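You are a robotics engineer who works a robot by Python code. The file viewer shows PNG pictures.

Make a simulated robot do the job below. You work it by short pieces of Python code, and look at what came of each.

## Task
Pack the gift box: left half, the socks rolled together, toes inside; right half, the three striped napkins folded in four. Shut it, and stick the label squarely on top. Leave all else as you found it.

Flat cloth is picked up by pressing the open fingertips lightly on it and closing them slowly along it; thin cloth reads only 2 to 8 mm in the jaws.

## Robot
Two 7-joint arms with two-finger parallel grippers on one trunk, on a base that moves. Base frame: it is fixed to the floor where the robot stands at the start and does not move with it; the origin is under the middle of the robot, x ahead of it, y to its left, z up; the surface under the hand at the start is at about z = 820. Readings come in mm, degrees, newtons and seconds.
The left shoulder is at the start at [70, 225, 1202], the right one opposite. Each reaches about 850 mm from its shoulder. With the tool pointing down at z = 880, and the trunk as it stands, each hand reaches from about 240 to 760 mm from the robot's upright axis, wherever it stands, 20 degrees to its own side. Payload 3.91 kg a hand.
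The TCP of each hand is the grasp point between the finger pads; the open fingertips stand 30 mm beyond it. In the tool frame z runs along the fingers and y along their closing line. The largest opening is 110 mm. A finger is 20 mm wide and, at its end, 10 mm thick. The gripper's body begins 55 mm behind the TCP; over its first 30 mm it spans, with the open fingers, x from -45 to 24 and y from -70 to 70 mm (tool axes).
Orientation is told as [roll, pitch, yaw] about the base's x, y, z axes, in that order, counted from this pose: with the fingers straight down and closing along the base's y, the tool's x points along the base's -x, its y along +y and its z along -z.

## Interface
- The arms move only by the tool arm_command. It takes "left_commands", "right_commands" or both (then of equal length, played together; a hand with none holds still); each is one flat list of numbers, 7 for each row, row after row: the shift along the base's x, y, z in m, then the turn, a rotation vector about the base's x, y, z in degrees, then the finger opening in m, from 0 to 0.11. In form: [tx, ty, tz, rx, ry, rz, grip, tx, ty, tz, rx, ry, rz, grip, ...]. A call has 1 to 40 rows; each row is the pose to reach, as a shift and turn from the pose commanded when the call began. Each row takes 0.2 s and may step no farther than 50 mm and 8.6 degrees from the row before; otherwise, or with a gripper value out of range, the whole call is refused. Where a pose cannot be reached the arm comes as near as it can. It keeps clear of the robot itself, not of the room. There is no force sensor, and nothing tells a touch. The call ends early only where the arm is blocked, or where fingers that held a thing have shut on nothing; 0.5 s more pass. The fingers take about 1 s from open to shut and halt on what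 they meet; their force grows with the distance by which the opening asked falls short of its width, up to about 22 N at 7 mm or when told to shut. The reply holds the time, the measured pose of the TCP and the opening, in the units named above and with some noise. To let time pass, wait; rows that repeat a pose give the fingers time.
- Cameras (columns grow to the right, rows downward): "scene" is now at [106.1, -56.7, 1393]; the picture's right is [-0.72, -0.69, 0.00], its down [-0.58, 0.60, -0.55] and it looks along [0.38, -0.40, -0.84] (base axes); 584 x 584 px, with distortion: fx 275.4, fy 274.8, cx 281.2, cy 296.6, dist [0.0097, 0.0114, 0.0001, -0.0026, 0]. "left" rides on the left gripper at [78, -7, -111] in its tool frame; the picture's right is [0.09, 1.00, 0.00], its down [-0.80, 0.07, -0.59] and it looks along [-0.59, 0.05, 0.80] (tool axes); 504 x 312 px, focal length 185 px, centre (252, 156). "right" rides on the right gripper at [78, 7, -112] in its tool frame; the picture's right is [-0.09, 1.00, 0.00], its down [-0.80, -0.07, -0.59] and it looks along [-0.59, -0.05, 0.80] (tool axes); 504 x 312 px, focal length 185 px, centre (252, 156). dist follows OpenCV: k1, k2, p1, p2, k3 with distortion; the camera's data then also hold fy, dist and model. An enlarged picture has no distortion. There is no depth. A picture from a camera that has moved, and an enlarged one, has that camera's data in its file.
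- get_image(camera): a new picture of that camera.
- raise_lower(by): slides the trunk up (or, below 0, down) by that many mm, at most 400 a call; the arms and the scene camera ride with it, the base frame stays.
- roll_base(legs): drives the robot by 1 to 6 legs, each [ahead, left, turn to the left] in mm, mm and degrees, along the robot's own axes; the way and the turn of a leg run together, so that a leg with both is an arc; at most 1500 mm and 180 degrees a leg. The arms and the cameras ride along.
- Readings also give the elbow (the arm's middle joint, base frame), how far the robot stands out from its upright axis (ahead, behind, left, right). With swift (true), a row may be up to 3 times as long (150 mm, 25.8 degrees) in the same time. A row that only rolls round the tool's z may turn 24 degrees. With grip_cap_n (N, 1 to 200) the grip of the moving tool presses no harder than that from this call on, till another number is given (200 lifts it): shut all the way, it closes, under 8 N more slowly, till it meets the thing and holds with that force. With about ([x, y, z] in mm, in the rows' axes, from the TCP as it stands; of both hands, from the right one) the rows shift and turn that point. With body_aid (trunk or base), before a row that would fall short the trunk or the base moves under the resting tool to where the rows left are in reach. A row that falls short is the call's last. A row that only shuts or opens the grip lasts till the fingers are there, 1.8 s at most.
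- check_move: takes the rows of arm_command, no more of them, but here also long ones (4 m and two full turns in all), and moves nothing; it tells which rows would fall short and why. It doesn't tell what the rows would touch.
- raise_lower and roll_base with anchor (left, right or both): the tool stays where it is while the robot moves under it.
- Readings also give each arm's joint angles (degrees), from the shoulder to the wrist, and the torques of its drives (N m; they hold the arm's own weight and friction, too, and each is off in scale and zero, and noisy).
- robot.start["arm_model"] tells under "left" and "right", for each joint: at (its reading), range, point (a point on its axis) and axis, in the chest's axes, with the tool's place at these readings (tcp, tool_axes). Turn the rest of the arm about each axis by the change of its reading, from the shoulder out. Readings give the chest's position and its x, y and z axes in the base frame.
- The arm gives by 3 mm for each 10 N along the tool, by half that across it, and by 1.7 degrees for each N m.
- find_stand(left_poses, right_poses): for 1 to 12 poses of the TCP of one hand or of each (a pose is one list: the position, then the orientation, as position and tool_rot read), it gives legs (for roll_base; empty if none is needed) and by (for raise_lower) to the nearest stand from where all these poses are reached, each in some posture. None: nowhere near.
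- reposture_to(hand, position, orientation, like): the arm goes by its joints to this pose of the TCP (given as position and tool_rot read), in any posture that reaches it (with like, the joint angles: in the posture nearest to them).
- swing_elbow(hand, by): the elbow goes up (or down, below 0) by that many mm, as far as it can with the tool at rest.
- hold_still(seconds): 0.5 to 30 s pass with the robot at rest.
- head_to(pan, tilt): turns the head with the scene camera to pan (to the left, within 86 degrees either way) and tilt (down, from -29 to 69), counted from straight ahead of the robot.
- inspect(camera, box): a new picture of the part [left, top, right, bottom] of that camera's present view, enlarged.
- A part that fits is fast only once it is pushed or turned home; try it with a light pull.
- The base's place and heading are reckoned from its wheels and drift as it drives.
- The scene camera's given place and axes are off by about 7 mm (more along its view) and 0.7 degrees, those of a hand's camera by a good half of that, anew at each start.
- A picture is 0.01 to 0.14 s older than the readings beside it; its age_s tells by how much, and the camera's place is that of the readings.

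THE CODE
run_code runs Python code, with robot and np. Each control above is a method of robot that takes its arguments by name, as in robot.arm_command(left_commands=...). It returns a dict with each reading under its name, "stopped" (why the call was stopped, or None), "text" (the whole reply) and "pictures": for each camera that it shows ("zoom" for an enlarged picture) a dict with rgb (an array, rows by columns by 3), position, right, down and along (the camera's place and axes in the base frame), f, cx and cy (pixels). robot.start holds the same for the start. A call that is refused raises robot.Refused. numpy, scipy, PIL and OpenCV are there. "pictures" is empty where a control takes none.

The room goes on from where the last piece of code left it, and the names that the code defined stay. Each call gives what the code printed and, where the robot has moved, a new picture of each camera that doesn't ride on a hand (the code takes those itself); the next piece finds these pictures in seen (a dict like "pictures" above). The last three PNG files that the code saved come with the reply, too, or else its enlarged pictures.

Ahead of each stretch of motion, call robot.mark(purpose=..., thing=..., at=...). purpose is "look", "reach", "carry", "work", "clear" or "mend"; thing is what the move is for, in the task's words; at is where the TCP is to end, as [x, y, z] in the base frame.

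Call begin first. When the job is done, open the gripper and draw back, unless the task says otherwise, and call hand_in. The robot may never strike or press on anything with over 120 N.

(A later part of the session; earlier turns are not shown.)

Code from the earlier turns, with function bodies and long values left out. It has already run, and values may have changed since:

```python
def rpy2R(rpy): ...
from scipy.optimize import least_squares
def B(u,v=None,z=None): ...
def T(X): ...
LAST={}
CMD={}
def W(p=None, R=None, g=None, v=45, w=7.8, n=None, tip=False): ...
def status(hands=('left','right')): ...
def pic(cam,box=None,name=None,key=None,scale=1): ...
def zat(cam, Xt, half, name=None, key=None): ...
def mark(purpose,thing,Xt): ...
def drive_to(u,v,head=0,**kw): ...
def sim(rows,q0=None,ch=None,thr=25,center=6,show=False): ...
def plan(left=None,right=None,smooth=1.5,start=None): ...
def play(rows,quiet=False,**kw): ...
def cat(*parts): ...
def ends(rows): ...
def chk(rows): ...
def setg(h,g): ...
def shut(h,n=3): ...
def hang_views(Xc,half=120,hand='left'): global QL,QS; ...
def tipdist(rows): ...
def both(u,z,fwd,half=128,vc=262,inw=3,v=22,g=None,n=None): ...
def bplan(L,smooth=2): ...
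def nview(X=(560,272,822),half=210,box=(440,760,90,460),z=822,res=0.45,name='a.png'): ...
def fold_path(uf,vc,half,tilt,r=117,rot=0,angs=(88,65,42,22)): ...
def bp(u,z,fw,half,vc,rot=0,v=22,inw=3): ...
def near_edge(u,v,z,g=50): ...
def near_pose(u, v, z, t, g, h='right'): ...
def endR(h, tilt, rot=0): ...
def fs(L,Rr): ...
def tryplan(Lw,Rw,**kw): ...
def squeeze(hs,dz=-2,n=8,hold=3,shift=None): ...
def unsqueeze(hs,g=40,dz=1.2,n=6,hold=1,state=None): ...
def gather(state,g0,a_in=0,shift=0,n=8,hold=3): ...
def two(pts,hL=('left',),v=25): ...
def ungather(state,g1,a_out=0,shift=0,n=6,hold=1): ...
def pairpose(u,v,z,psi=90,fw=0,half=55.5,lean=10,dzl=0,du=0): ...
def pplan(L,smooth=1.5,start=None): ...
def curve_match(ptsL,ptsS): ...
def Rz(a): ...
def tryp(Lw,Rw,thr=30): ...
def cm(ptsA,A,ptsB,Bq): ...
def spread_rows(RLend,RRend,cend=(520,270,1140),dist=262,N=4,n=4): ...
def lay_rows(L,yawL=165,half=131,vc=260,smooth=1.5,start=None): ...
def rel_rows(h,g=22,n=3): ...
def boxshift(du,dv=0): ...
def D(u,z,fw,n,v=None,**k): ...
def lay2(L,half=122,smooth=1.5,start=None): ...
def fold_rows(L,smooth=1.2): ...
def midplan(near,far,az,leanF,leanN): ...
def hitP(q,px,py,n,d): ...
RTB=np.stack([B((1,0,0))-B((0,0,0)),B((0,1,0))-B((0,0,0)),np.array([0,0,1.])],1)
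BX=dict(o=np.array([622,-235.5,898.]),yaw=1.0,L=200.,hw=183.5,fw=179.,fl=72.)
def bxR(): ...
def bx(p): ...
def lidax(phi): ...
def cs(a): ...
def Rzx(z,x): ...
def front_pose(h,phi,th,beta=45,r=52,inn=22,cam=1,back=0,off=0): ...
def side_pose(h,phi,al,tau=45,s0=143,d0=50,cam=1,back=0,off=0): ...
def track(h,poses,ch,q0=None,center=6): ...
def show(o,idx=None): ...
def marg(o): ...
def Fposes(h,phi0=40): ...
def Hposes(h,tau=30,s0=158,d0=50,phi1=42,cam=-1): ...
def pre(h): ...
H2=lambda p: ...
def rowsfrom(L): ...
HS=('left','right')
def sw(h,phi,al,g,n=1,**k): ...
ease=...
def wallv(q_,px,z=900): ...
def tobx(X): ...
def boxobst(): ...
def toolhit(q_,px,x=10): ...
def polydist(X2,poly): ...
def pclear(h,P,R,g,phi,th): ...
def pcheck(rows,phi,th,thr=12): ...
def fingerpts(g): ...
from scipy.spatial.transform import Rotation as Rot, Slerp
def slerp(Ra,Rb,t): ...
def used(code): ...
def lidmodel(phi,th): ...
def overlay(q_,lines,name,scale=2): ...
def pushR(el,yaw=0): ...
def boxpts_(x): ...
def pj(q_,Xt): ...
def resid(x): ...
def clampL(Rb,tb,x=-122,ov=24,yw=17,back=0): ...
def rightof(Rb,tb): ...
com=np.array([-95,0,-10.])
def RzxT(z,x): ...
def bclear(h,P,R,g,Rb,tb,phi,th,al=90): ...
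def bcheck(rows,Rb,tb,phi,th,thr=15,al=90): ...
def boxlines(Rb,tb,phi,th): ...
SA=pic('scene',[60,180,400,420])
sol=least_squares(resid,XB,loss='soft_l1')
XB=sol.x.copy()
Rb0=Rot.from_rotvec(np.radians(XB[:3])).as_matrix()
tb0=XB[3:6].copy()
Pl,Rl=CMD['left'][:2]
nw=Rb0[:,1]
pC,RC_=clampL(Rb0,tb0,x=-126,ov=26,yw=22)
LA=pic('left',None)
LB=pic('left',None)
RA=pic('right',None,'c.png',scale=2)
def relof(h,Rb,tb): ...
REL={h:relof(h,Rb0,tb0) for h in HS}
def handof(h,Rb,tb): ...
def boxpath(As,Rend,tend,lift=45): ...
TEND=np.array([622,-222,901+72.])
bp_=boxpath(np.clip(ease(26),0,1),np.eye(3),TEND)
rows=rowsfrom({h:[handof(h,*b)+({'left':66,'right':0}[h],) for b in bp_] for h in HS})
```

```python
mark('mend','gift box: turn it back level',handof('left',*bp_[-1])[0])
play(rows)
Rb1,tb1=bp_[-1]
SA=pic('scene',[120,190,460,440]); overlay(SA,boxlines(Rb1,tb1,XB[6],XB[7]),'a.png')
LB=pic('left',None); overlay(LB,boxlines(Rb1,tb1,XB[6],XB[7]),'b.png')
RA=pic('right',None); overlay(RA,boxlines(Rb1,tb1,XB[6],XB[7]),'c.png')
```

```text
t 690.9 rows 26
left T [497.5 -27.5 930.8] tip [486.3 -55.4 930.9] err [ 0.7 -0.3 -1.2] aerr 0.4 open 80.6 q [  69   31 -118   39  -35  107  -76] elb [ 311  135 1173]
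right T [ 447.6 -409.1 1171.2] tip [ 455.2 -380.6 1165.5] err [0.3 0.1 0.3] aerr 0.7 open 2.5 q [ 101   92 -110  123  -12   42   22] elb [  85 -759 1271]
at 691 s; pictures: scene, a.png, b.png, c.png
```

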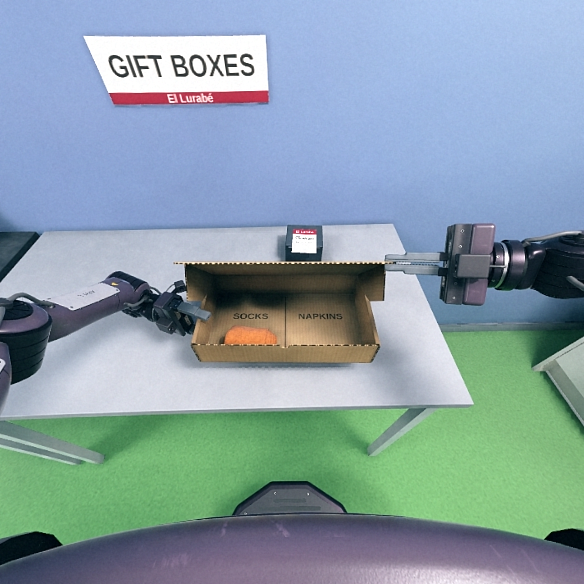

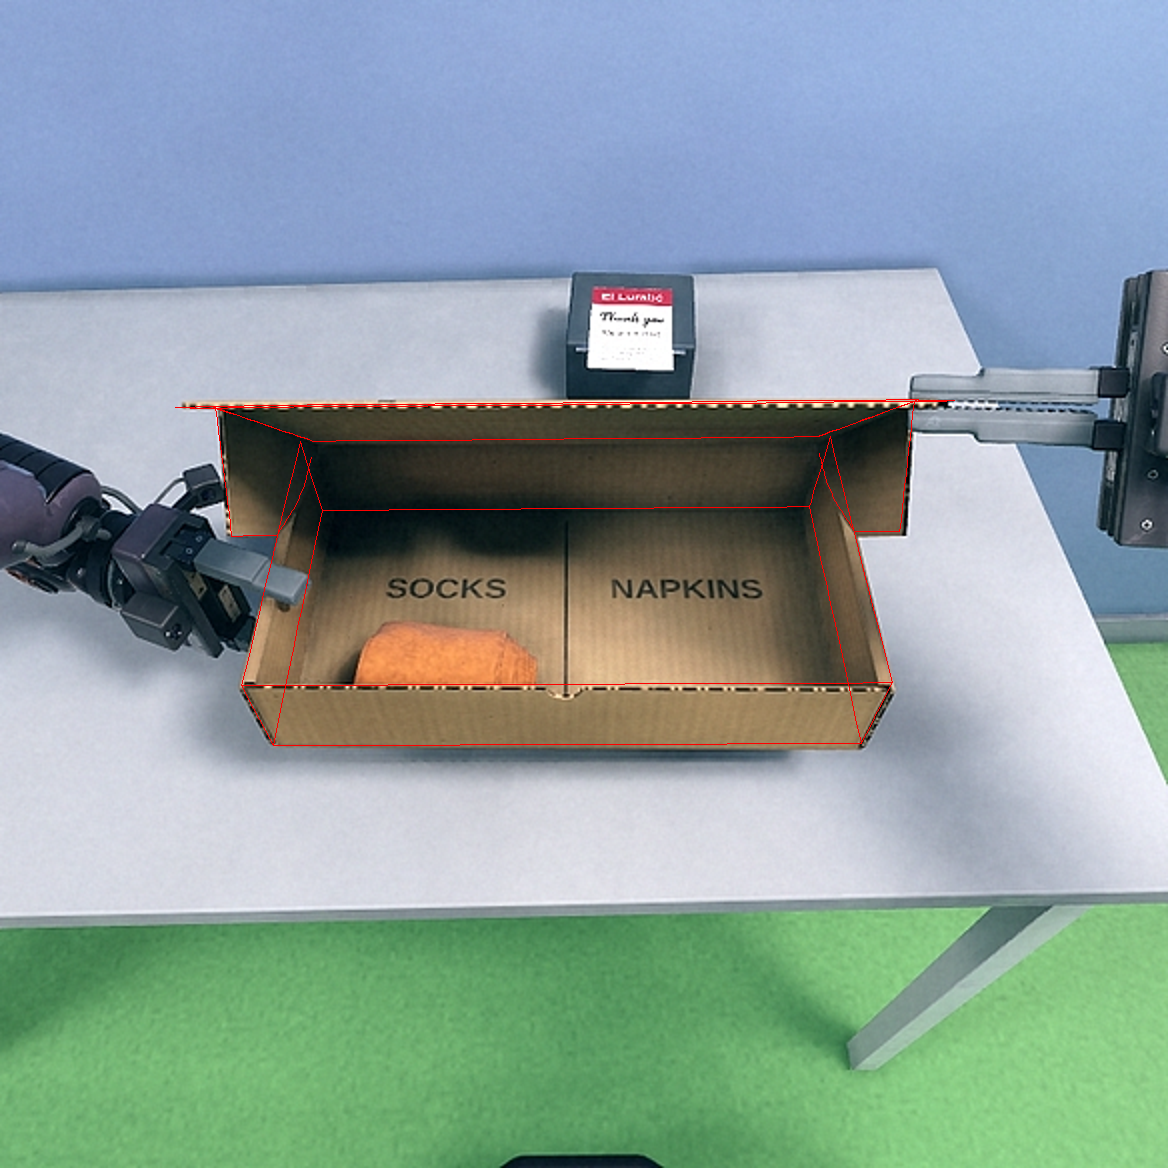

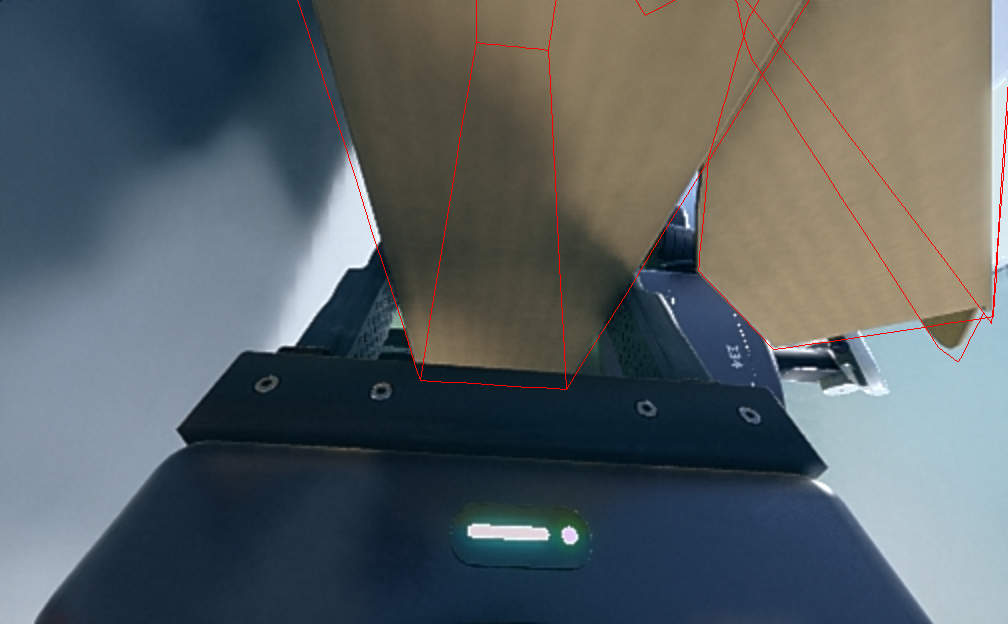

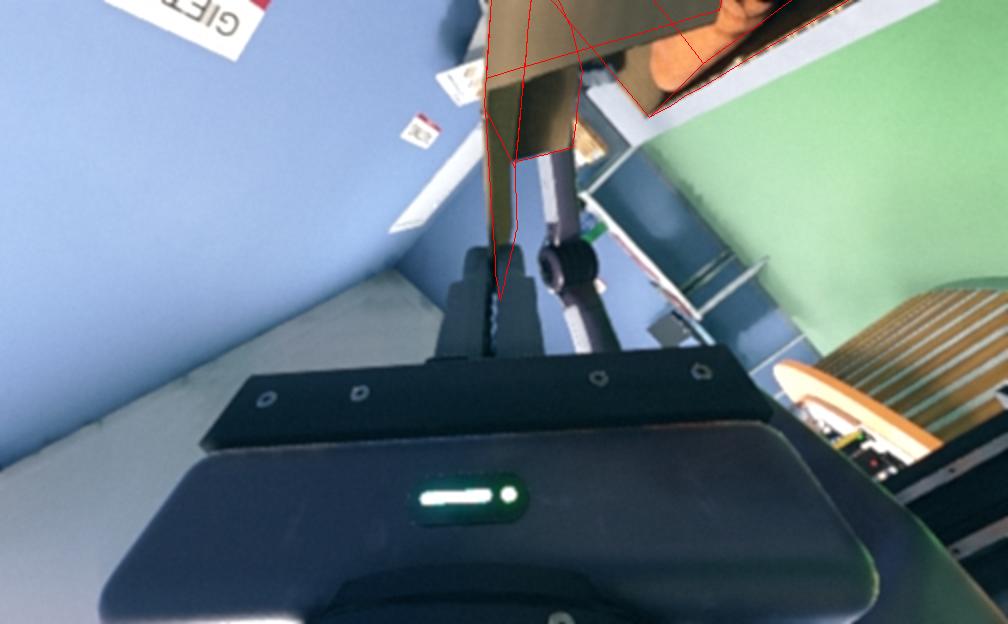

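```python
mark('mend','gift box: carry it clear of the napkins',handof('left',Rb1,tb1+np.array([0,342,-45]))[0])
before={h:(T(np.array(LAST[h+'_position'])),rpy2R(LAST[h+'_tool_rot']),CMD[h]) for h in HS}
drive_to(85,105,0.5)
setg('left',66);setg('right',0)
status()
# box pose from the left hand
Rb1=RTB.T@CMD['left'][1]@REL['left'][1].T; tb1=T(CMD['left'][0])-Rb1@REL['left'][0]
print(np.degrees(Rot.from_matrix(Rb1).as_rotvec()).round(1),tb1.round(1),handof('right',Rb1,tb1)[0].round(1),T(CMD['right'][0]).round(1))
SA=pic('scene',None,'a.png',scale=2)
SB=zat('scene',(550,-265,830),170,'b.png')
```

```text
base [ 83.1 110.    0. ] 0.7 None [640.0, 260.0, 440.0, 590.0]
left T [579.6 319.8 930.8] tip [568.5 291.9 930.9] err [0. 0. 0.] aerr 0.0 open 80.6 q [  69   31 -118   39  -35  107  -77] elb [ 392  482 1174]
right T [ 530.7  -62.3 1171.5] tip [ 538.2  -33.8 1165.9] err [0. 0. 0.] aerr 0.0 open 2.5 q [ 101   92 -110  123  -12   42   22] elb [ 168 -413 1271]
[-0.2 -0.3  0.2] [705.4 125.6 973.4] [ 530.2  -61.5 1171. ] [ 530.7  -62.3 1171.5]
at 694 s; pictures: scene, a.png, b.png
```

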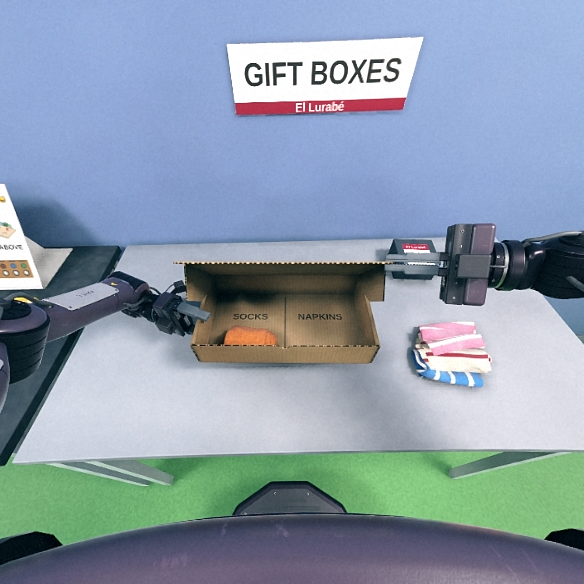

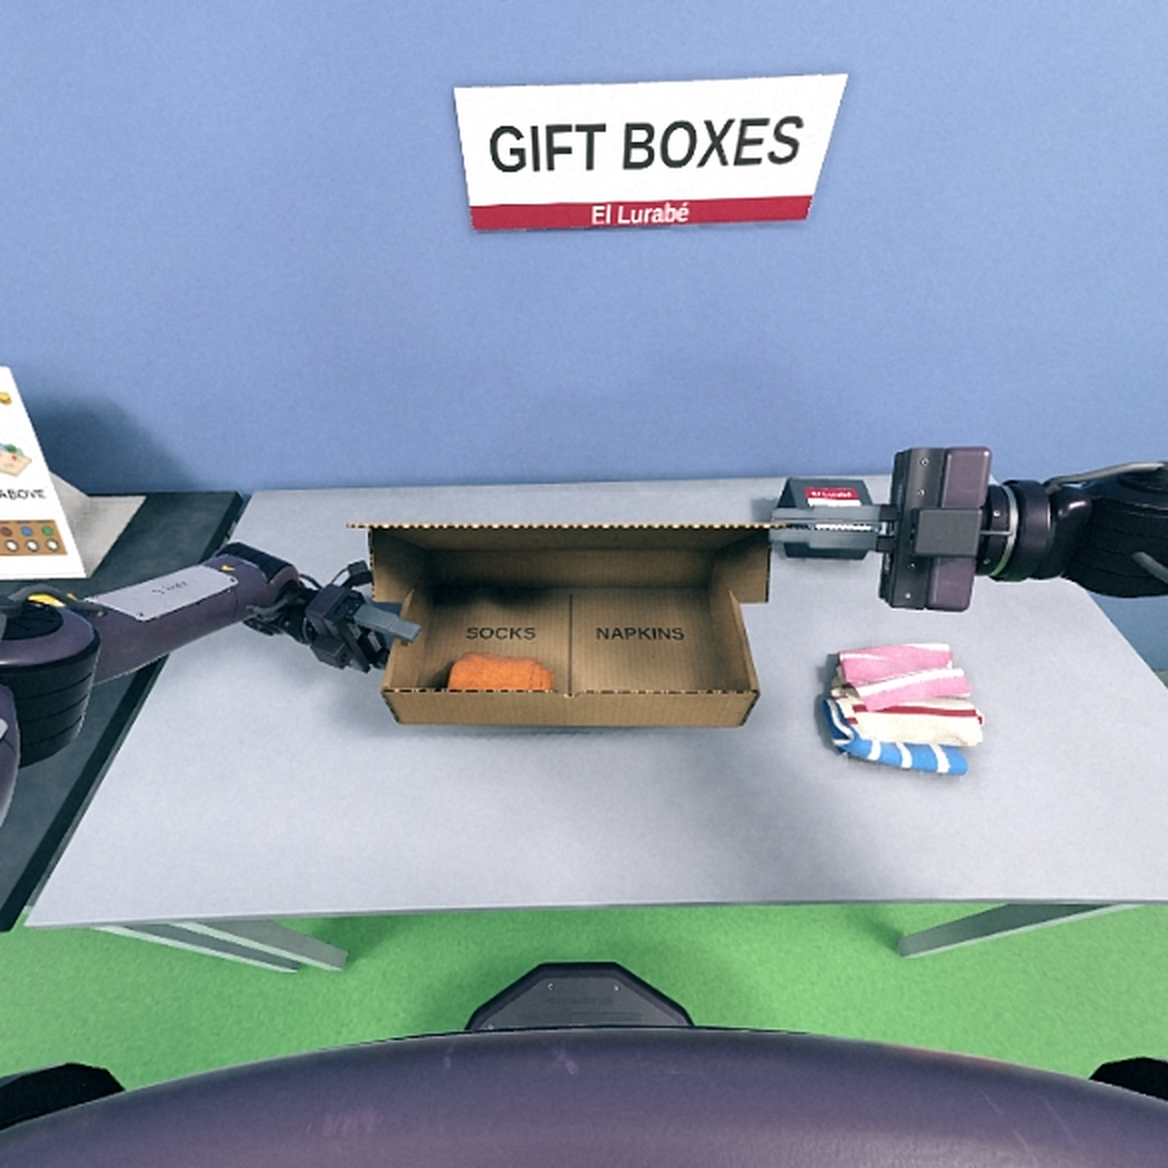

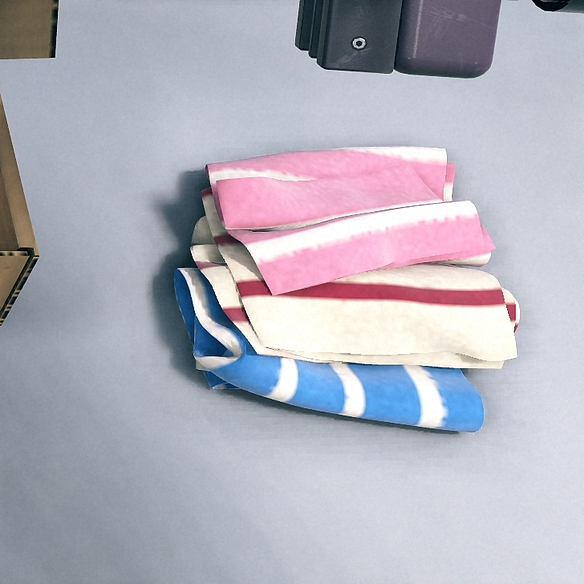

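```python
def flapframe(Rb,tb,phi,th):
    s,n=lidax(phi);c,si=cs(th);f=c*s+si*n;m=-si*s+c*n
    A=np.stack([f,np.cross(m,f),m],1); return Rb@A, Rb@(BX['L']*s)+tb
def relflap(h,Rb,tb,phi,th):
    A,o=flapframe(Rb,tb,phi,th); return A.T@(T(CMD[h][0])-o), A.T@RTB.T@CMD[h][1]
def onflap(rel,Rb,tb,phi,th):
    A,o=flapframe(Rb,tb,phi,th); return A@rel[0]+o, RTB@A@rel[1]
rf=relflap('right',Rb1,tb1,50.9,8.2); print(rf[0].round(1),rf[1].round(2))
tb2=np.array([622,122,901+42.]);Rb2=np.eye(3)
seq=[(slerp(Rb1,Rb2,a),tb1+(tb2-tb1)*a,50.9+(98-50.9)*a) for a in np.clip(ease(12),0,1)]
rows=rowsfrom({'left':[handof('left',R_,t_)+(66,) for R_,t_,p in seq],'right':[onflap(rf,R_,t_,p,8.2)+(0,) for R_,t_,p in seq]})
o=sim(rows,thr=40);print(chk(rows))
print({k:round(v) for k,v in bclear('left',*rows['left'][-1][:2],80,Rb2,tb2,98,8).items() if v<25})
```

```text
[  65.8 -188.     0.7] [[-0.95 -0.03 -0.31]
 [-0.31  0.03  0.95]
 [-0.02  1.   -0.04]]
left rows 12 ikerr 0.0 qmin [  65   33 -116   41  -31   92  -72] qmax [  68   47 -114   63  -19  105  -65] 
   near {('finger', 'table'): (35, 11), ('body', 'table'): (14, 11), ('wrist', 'table'): (29, 11), ('arm', 'table'): (29, 11)}
right rows 12 ikerr 0.0 qmin [  95   63 -107   86  -37   43   25] qmax [ 99  91 -92 121 -13  60  59] 
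   near {}
True
{('finger', 'wL'): 0, ('finger', 'floor'): 0, ('body', 'table'): 12}
at 694 s; pictures: scene
```

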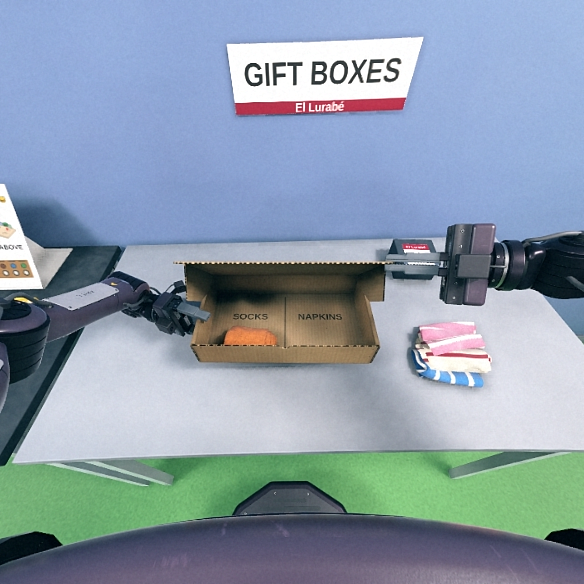

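```python
mark('mend','gift box lid: open it again',onflap(rf,Rb2,tb2,98,8.2)[0])
play(rows)
SA=pic('scene',[120,130,460,440]); overlay(SA,boxlines(Rb2,tb2,98,8.2),'a.png')
LB=pic('left',None); overlay(LB,boxlines(Rb2,tb2,98,8.2),'b.png')
RA=pic('right',None); overlay(RA,boxlines(Rb2,tb2,98,8.2),'c.png')
print(LAST['right_joint torques'],LAST['left_joint torques'])
```

```text
t 696.7 rows 12
left T [496.5 315.9 902.5] tip [485.6 287.9 902.5] err [-0.2 -0.9  0.5] aerr 0.5 open 80.6 q [  66   45 -114   62  -36   92  -80] elb [ 348  541 1178]
right T [ 648.4  -65.5 1204.9] tip [ 649.4  -37.  1195.8] err [-0.3  0.5 -0.8] aerr 0.6 open 2.5 q [ 102   64 -102   88  -27   61   65] elb [ 308 -371 1303]
[18.64, 0.16, 10.47, -1.95, 1.86, -0.14, -0.17] [12.43, 4.56, 4.53, 1.38, 0.21, 0.98, -0.28]
at 697 s; pictures: scene, a.png, b.png, c.png
```

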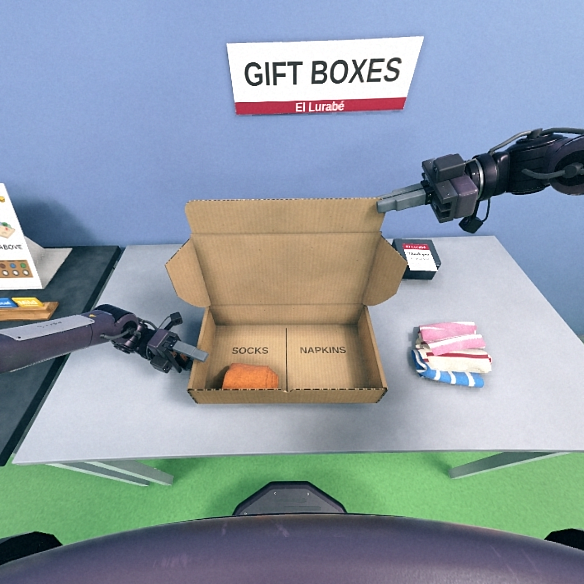

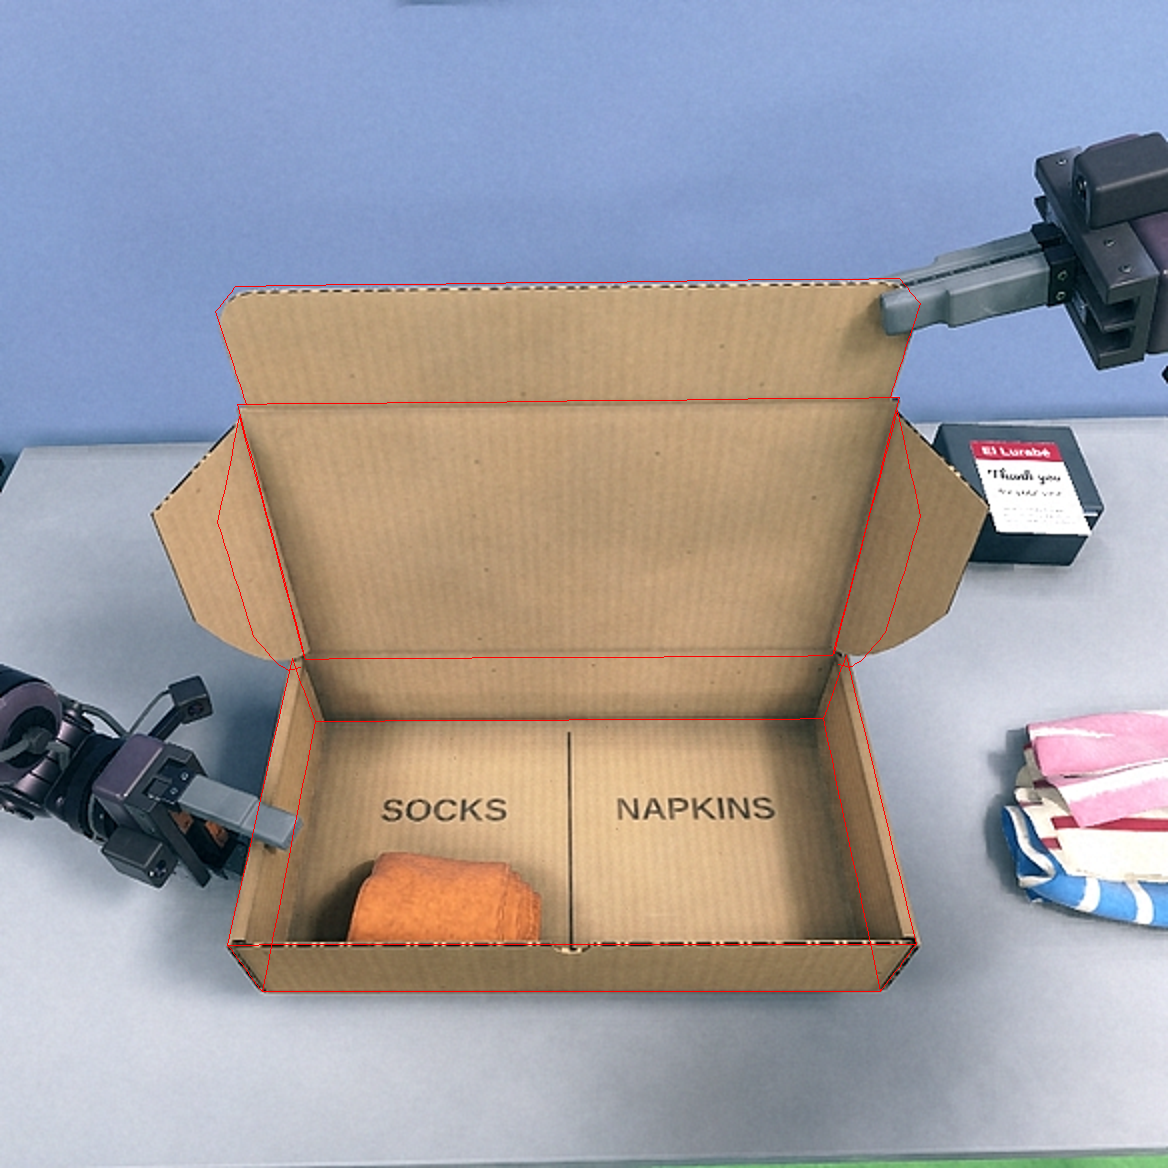

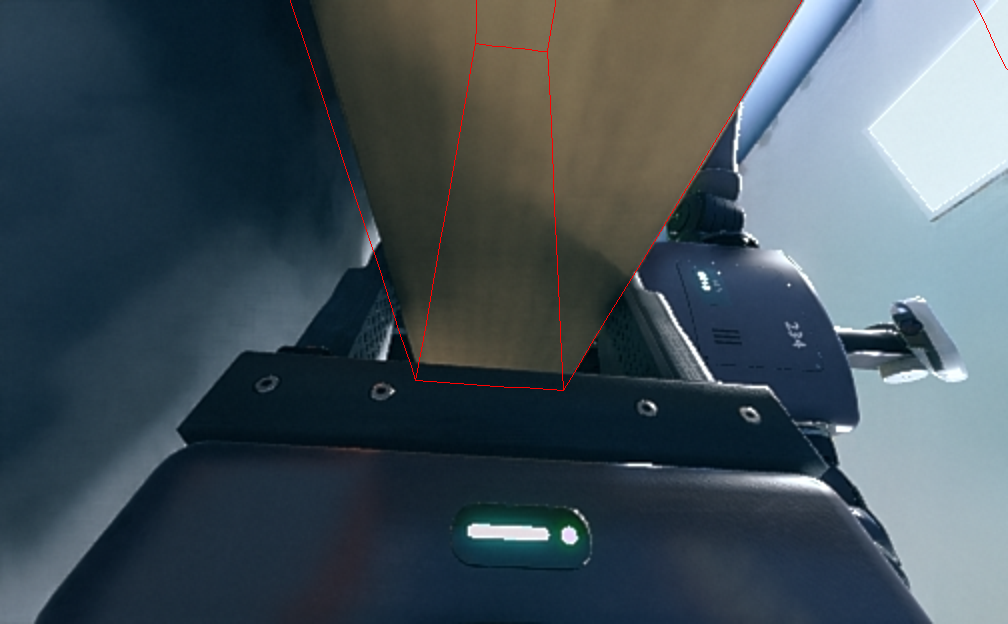

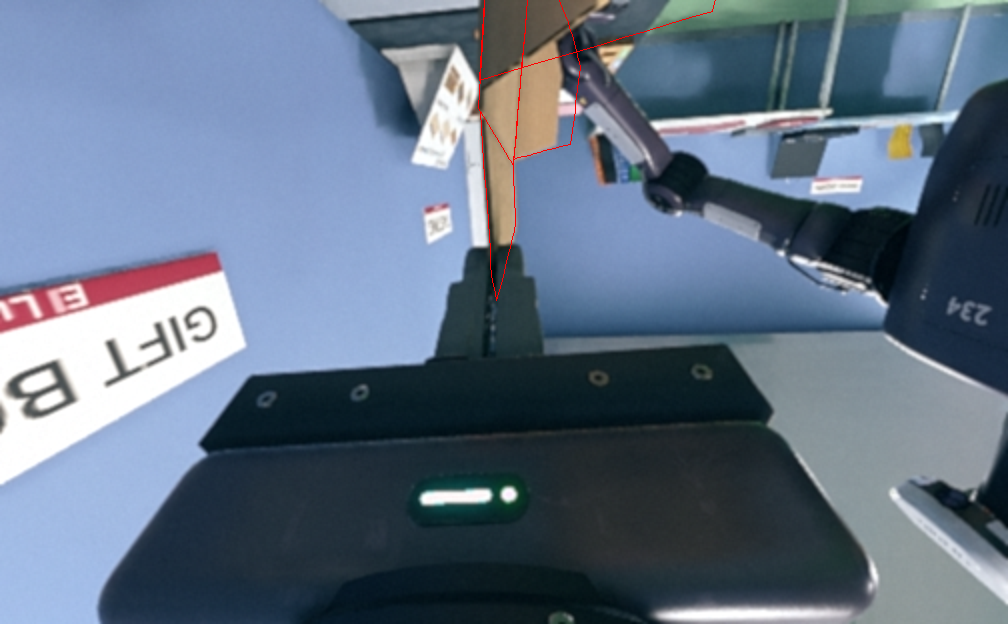

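```python
BX['o']=tb2.astype(float);BX['yaw']=0.
s_,n__=lidax(98)
for nm,px,sg in (('L',(153,514),1),('R',(990,508),-1)):
    best=min((np.linalg.norm(pj(SA,tb2+168*s_+68*(cs(a)[0]*np.array([0,sg,0])+cs(a)[1]*n__)+np.array([0,183*sg,0]))-H2(px)),a) for a in range(20,90)); print(nm,best)
DP=dict(beta=35,r=42,inn=62,cam=1)
PHI=98
rows=plan(None,[W(*onflap(rf,Rb2,tb2,PHI,8.2),24,n=1)],smooth=0)
r2=plan(None,[W(*front_pose('right',PHI,8.2,**DP),24,n=7)],start=ends(rows))
rows=cat(rows,r2)
bcheck(rows,Rb2,tb2,PHI,8.2,10,al=52)
ths=np.linspace(8.2,104,14)
fold=rowsfrom({'right':[front_pose('right',PHI,t,**DP)+(0,) for t in ths]})
for t,r_ in zip(ths,fold['right']):
    print(round(t),{k:round(v) for k,v in bclear('right',*r_,Rb2,tb2,PHI,t,52).items() if v<20 and k!=('finger','front')})
o=sim(cat(rows,fold),thr=30);print(chk(cat(rows,fold)))
```

```text
L (np.float64(2.1108839956015406), 57)
R (np.float64(3.4083580302167604), 55)
right 0 {('finger', 'front'): 10}
right 2 {('finger', 'front'): 10}
right 3 {('finger', 'front'): 10}
right 4 {('finger', 'front'): 10}
right 5 {('finger', 'front'): 10}
right 6 {('finger', 'front'): 10}
right 8 {('body', 'front'): 9}
right 9 {('body', 'front'): 9}
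8 {('finger', 'lid'): 10, ('body', 'front'): 9}
16 {('finger', 'lid'): 10, ('body', 'front'): 9}
23 {('finger', 'lid'): 10, ('body', 'front'): 9}
30 {('finger', 'lid'): 10, ('body', 'front'): 9}
38 {('finger', 'lid'): 10, ('body', 'front'): 9}
45 {('finger', 'lid'): 10, ('body', 'front'): 9}
52 {('finger', 'lid'): 10, ('body', 'front'): 9}
60 {('finger', 'lid'): 10, ('body', 'front'): 9}
67 {('finger', 'lid'): 10, ('body', 'front'): 9}
75 {('finger', 'lid'): 10, ('body', 'front'): 9}
82 {('finger', 'lid'): 10, ('body', 'front'): 9}
89 {('finger', 'lid'): 10, ('body', 'front'): 9}
97 {('finger', 'lid'): 9, ('body', 'front'): 9}
104 {('finger', 'lid'): 7, ('body', 'front'): 9}
right rows 24 ikerr 0.0 qmin [  67   40 -107   83  -62  -22  -32] qmax [116  75 -99 131  38  61  64] 
   near {}
True
at 697 s; pictures: scene
```

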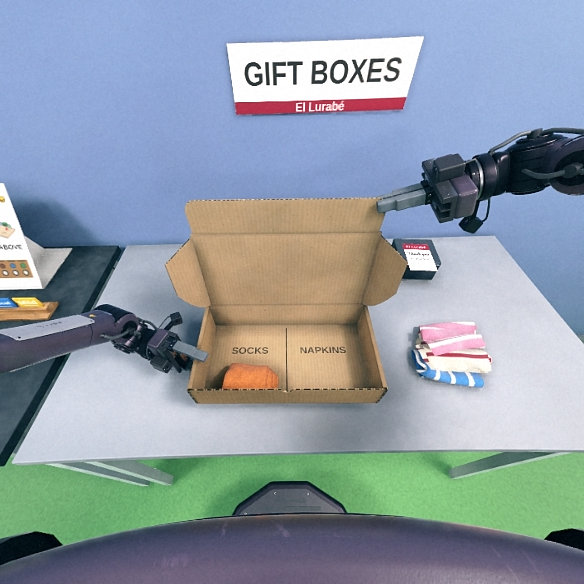

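```python
mark('reach','gift box lid: front flap, deep pinch',front_pose('right',PHI,8.2,**DP)[0])
play({'right':rows['right'][:1]})
RA=pic('right',None); overlay(RA,boxlines(Rb2,tb2,98,8.2),'c.png')
SA=pic('scene',[120,130,460,440]); overlay(SA,boxlines(Rb2,tb2,98,8.2),'a.png')
print(LAST['right_joint torques'],LAST['left_joint torques'])
```

```text
t 697.8 rows 1
right T [ 648.5  -66.8 1205.5] tip [ 649.6  -38.4 1196.1] err [-0.2 -0.8 -0.2] aerr 0.1 open 24.5 q [ 102   64 -102   88  -28   61   65] elb [ 307 -372 1304]
[16.11, -1.1, 8.97, -0.6, 1.31, 0.34, 0.03] [13.75, 2.82, 7.28, 1.85, 0.49, 1.39, -0.57]
at 698 s; pictures: scene, c.png, a.png
```

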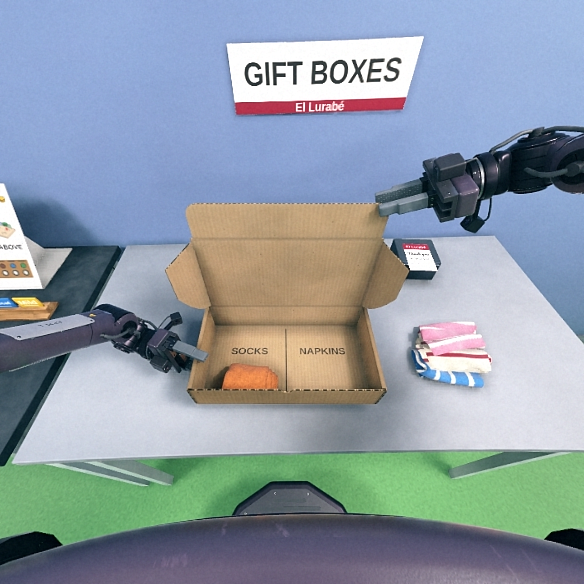

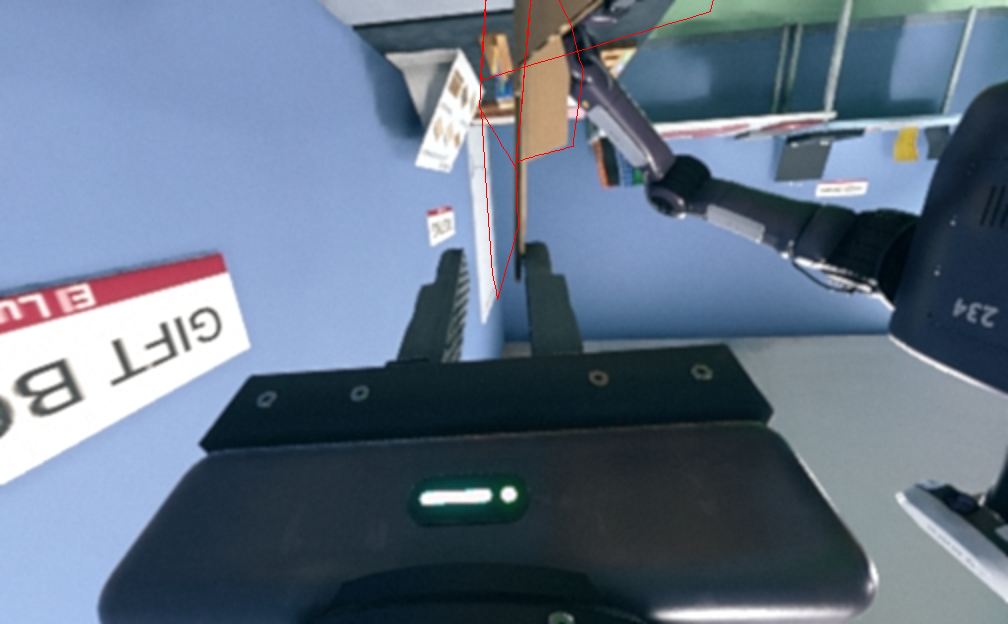

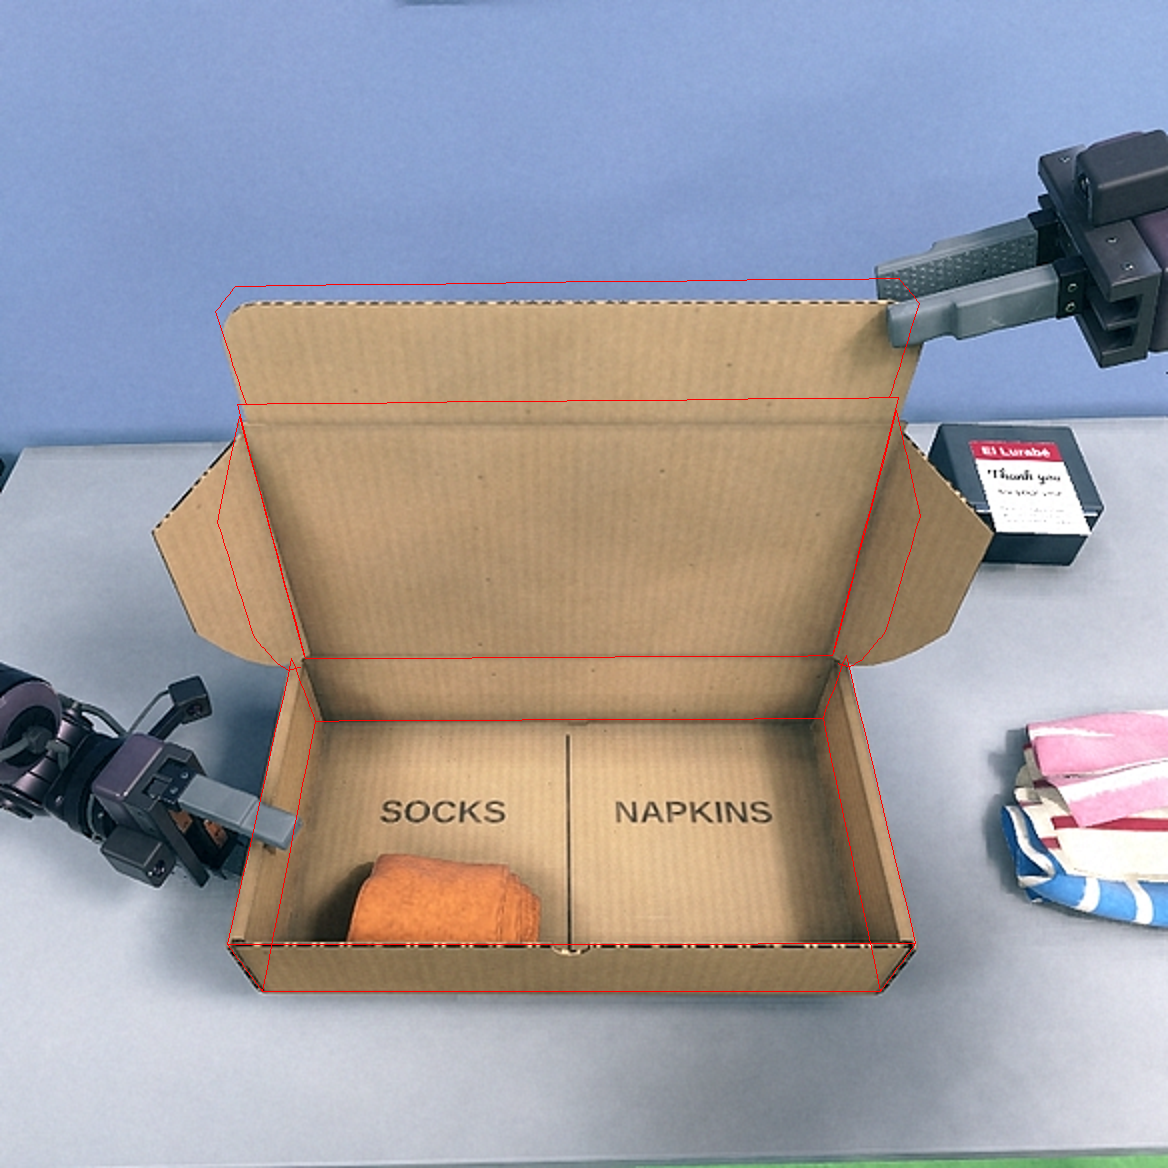

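```python
PHI=97
rows=plan(None,[W(*front_pose('right',PHI,5,**DP),24,n=7)])
rows=cat(rows,rowsfrom({'right':[front_pose('right',PHI,5,**DP)+(0,)]}))
play({'right':rows['right'][:-1]}); play({'right':rows['right'][-1:]},grip_cap_n=22); setg('right',0)
RA=pic('right',None); overlay(RA,boxlines(Rb2,tb2,PHI,5),'c.png')
SA=pic('scene',[120,130,460,440]); overlay(SA,boxlines(Rb2,tb2,PHI,5),'a.png')
print(LAST['right_joint torques'],LAST['left_joint torques'])
```

```text
t 700.2 rows 9
right T [ 646.9    5.3 1182. ] tip [ 646.2   22.5 1157.4] err [-0.8 -0.7 -0.3] aerr 0.3 open 24.5 q [ 123   39 -117   86  -53   48   64] elb [ 369 -284 1402]
t 701.3 rows 1
right T [ 647.2    5.9 1181.9] tip [ 646.2   23.1 1157.3] err [-0.5 -0.1 -0.4] aerr 0.7 open 2.5 q [ 123   38 -118   85  -53   49   63] elb [ 370 -281 1403]
[17.35, -2.32, 7.87, -3.67, 0.93, 0.14, 0.32] [13.5, 3.47, 7.71, 2.09, 0.56, 1.36, -0.64]
at 701 s; pictures: scene, c.png, a.png
```

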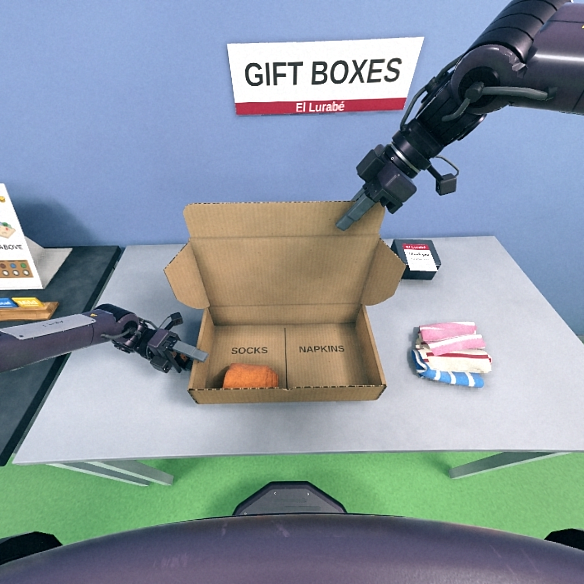

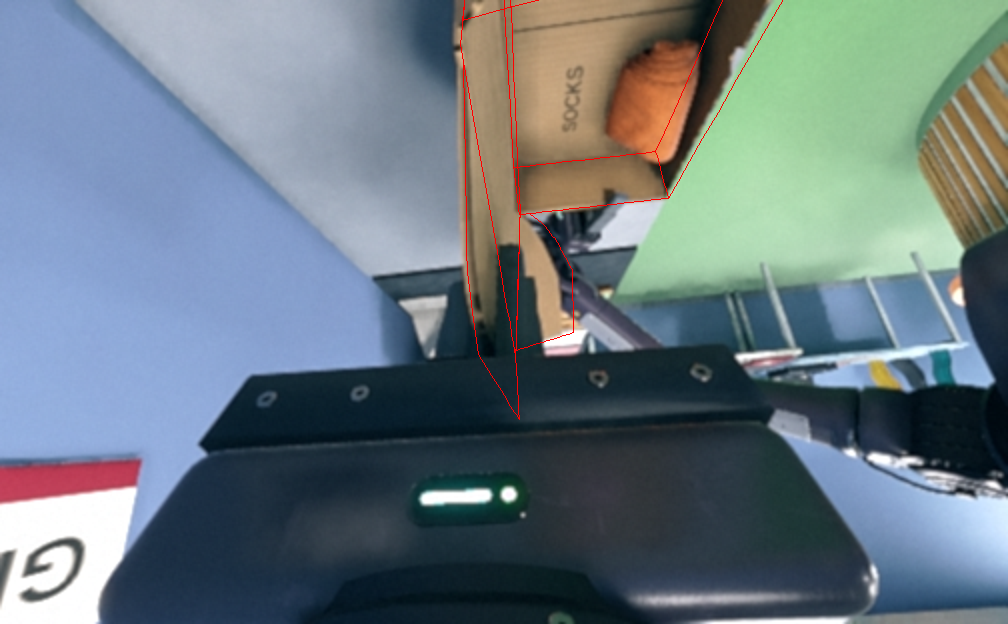

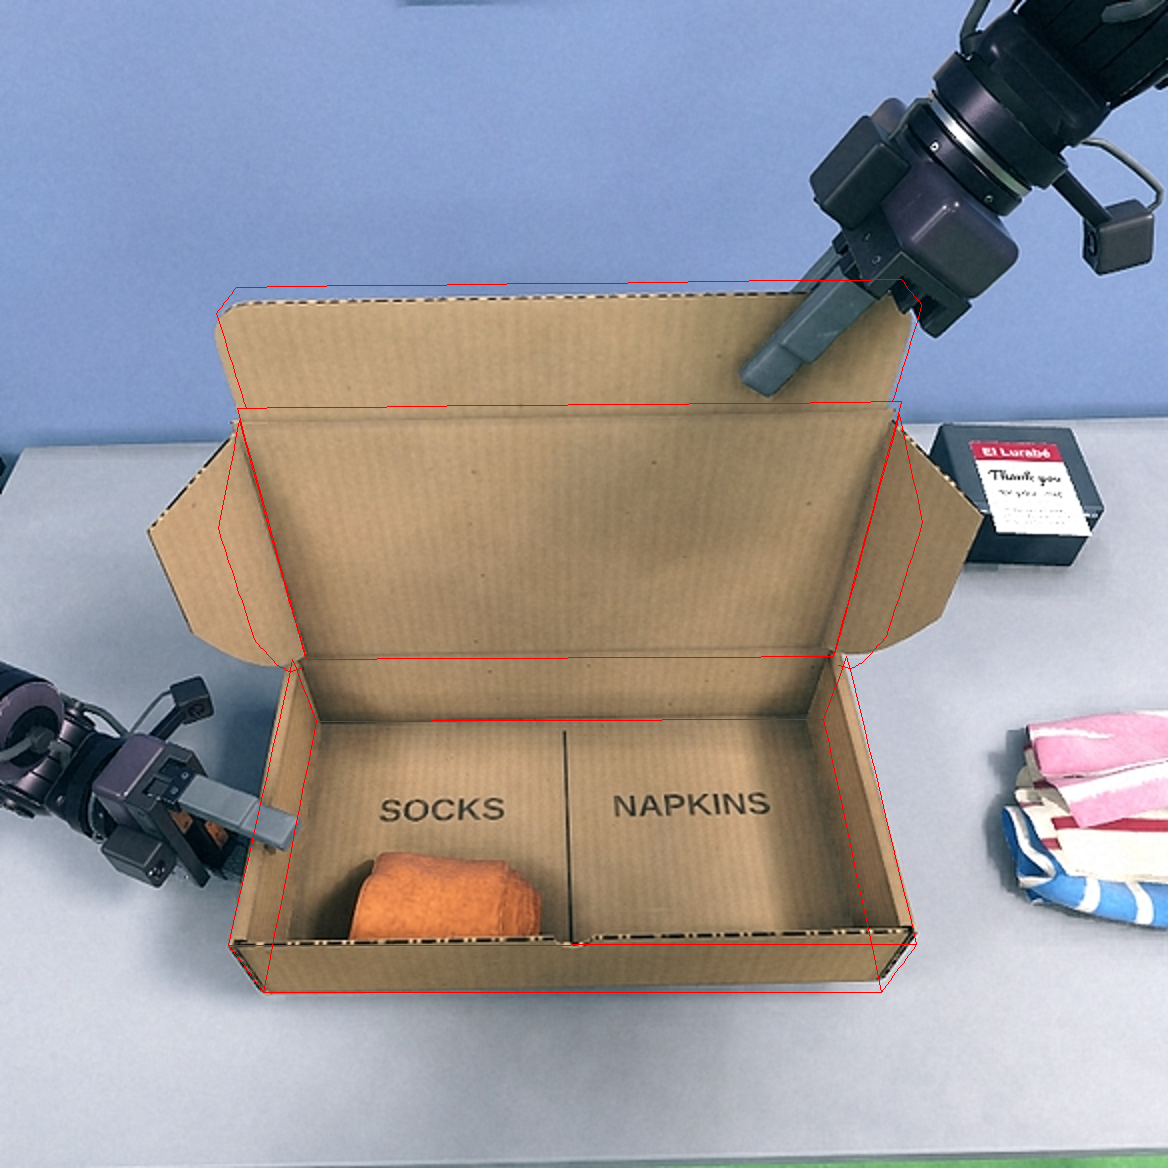

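```python
OBS=[(SA,'hR',(832,653)),(SA,'hL',(304,657)),(SA,'cR',(895,409)),(SA,'cL',(232,421)),(SA,'ftR',(914,930)),(SA,'ftL',(232,941)),(SA,'fbR',(880,978)),(SA,'fbL',(264,991)),(RA,'ftL',(668,198)),(RA,'hL',(520,212)),(RA,'cR',(459,47))]
LINES=[(SA,'tR','tL',(300,302)),(SA,'tR','tL',(700,295))]
x0=np.r_[0,0,0,tb2,97,5]
def resid2(x):
    P=boxpts_(x);Rb=Rot.from_rotvec(np.radians(x[:3])).as_matrix()
    A,o=flapframe(Rb,x[3:6],x[6],x[7]);tcp=T(np.array(LAST['right_position']))
    return np.r_[resid(x),2*(tcp-o)@A[:,2],100*(RTB.T@CMD['right'][1])[:,2]@A[:,2],2*((Rb@REL['left'][0]+x[3:6])-T(CMD['left'][0]))[2]]
sol=least_squares(resid2,x0,loss='soft_l1');print(sol.x.round(1),np.abs(sol.fun).round(1))
Rb2=Rot.from_rotvec(np.radians(sol.x[:3])).as_matrix();tb2=sol.x[3:6].copy();PH0,TH0=sol.x[6:8]
rf=relflap('right',Rb2,tb2,PH0,TH0);print(rf[0].round(1))
def fseq(ph0,th0,ph1,th1,n): return rowsfrom({'right':[onflap(rf,Rb2,tb2,ph0+(ph1-ph0)*a,th0+(th1-th0)*a)+(0,) for a in np.linspace(0,1,n+1)[1:]]})
r1=fseq(PH0,TH0,86,45,9);r2=fseq(86,45,86,108,11)
o=sim(cat(r1,r2),thr=30);print(chk(cat(r1,r2)))
```

```text
[  0.3   1.2   1.2 626.6 124.6 939.3  93.6   3.2] [4.8 1.6 0.6 2.5 0.5 1.4 0.3 1.5 0.5 0.8 0.8 0.5 0.2 1.3 0.1 0.5 0.5 0.1
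 1.5 2.7 0.3 1.9 0.5 0.5 1.1 0.5 0.1]
[  45.6 -117.7   -1. ]
right rows 20 ikerr 0.0 qmin [  53   43 -114   90  -53  -22  -47] qmax [ 122   80 -100  137   54   42   62] 
   near {}
True
at 701 s; pictures: scene
```

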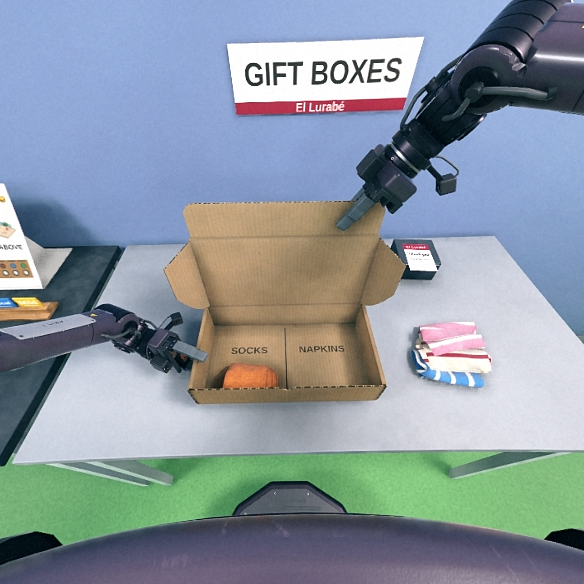

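```python
mark('work','gift box lid: crease the front flap',onflap(rf,Rb2,tb2,86,108)[0])
play({'right':r1['right'][:5]})
a=5/9;ph,th=PH0+(86-PH0)*a,TH0+(45-TH0)*a;print(ph,th)
RA=pic('right',None); overlay(RA,boxlines(Rb2,tb2,ph,th),'c.png')
SA=pic('scene',[120,130,460,440]); overlay(SA,boxlines(Rb2,tb2,ph,th),'a.png')
print(LAST['right_joint torques'],LAST['left_joint torques'],LAST['left_opening'])
```

```text
t 702.8 rows 5
right T [ 609.2    5.6 1178.8] tip [ 618.9   23.2 1156.5] err [-2.7  0.3 -0.1] aerr 1.7 open 2.8 q [ 127   57 -116  113  -43   20   60] elb [ 308 -352 1376]
89.3698136203954 26.43936906937167
[14.43, -2.69, 9.0, -4.65, 1.73, -1.41, 0.15] [12.44, 2.75, 6.48, 2.0, 0.5, 1.36, -0.61] 80.6
at 703 s; pictures: scene, c.png, a.png
```

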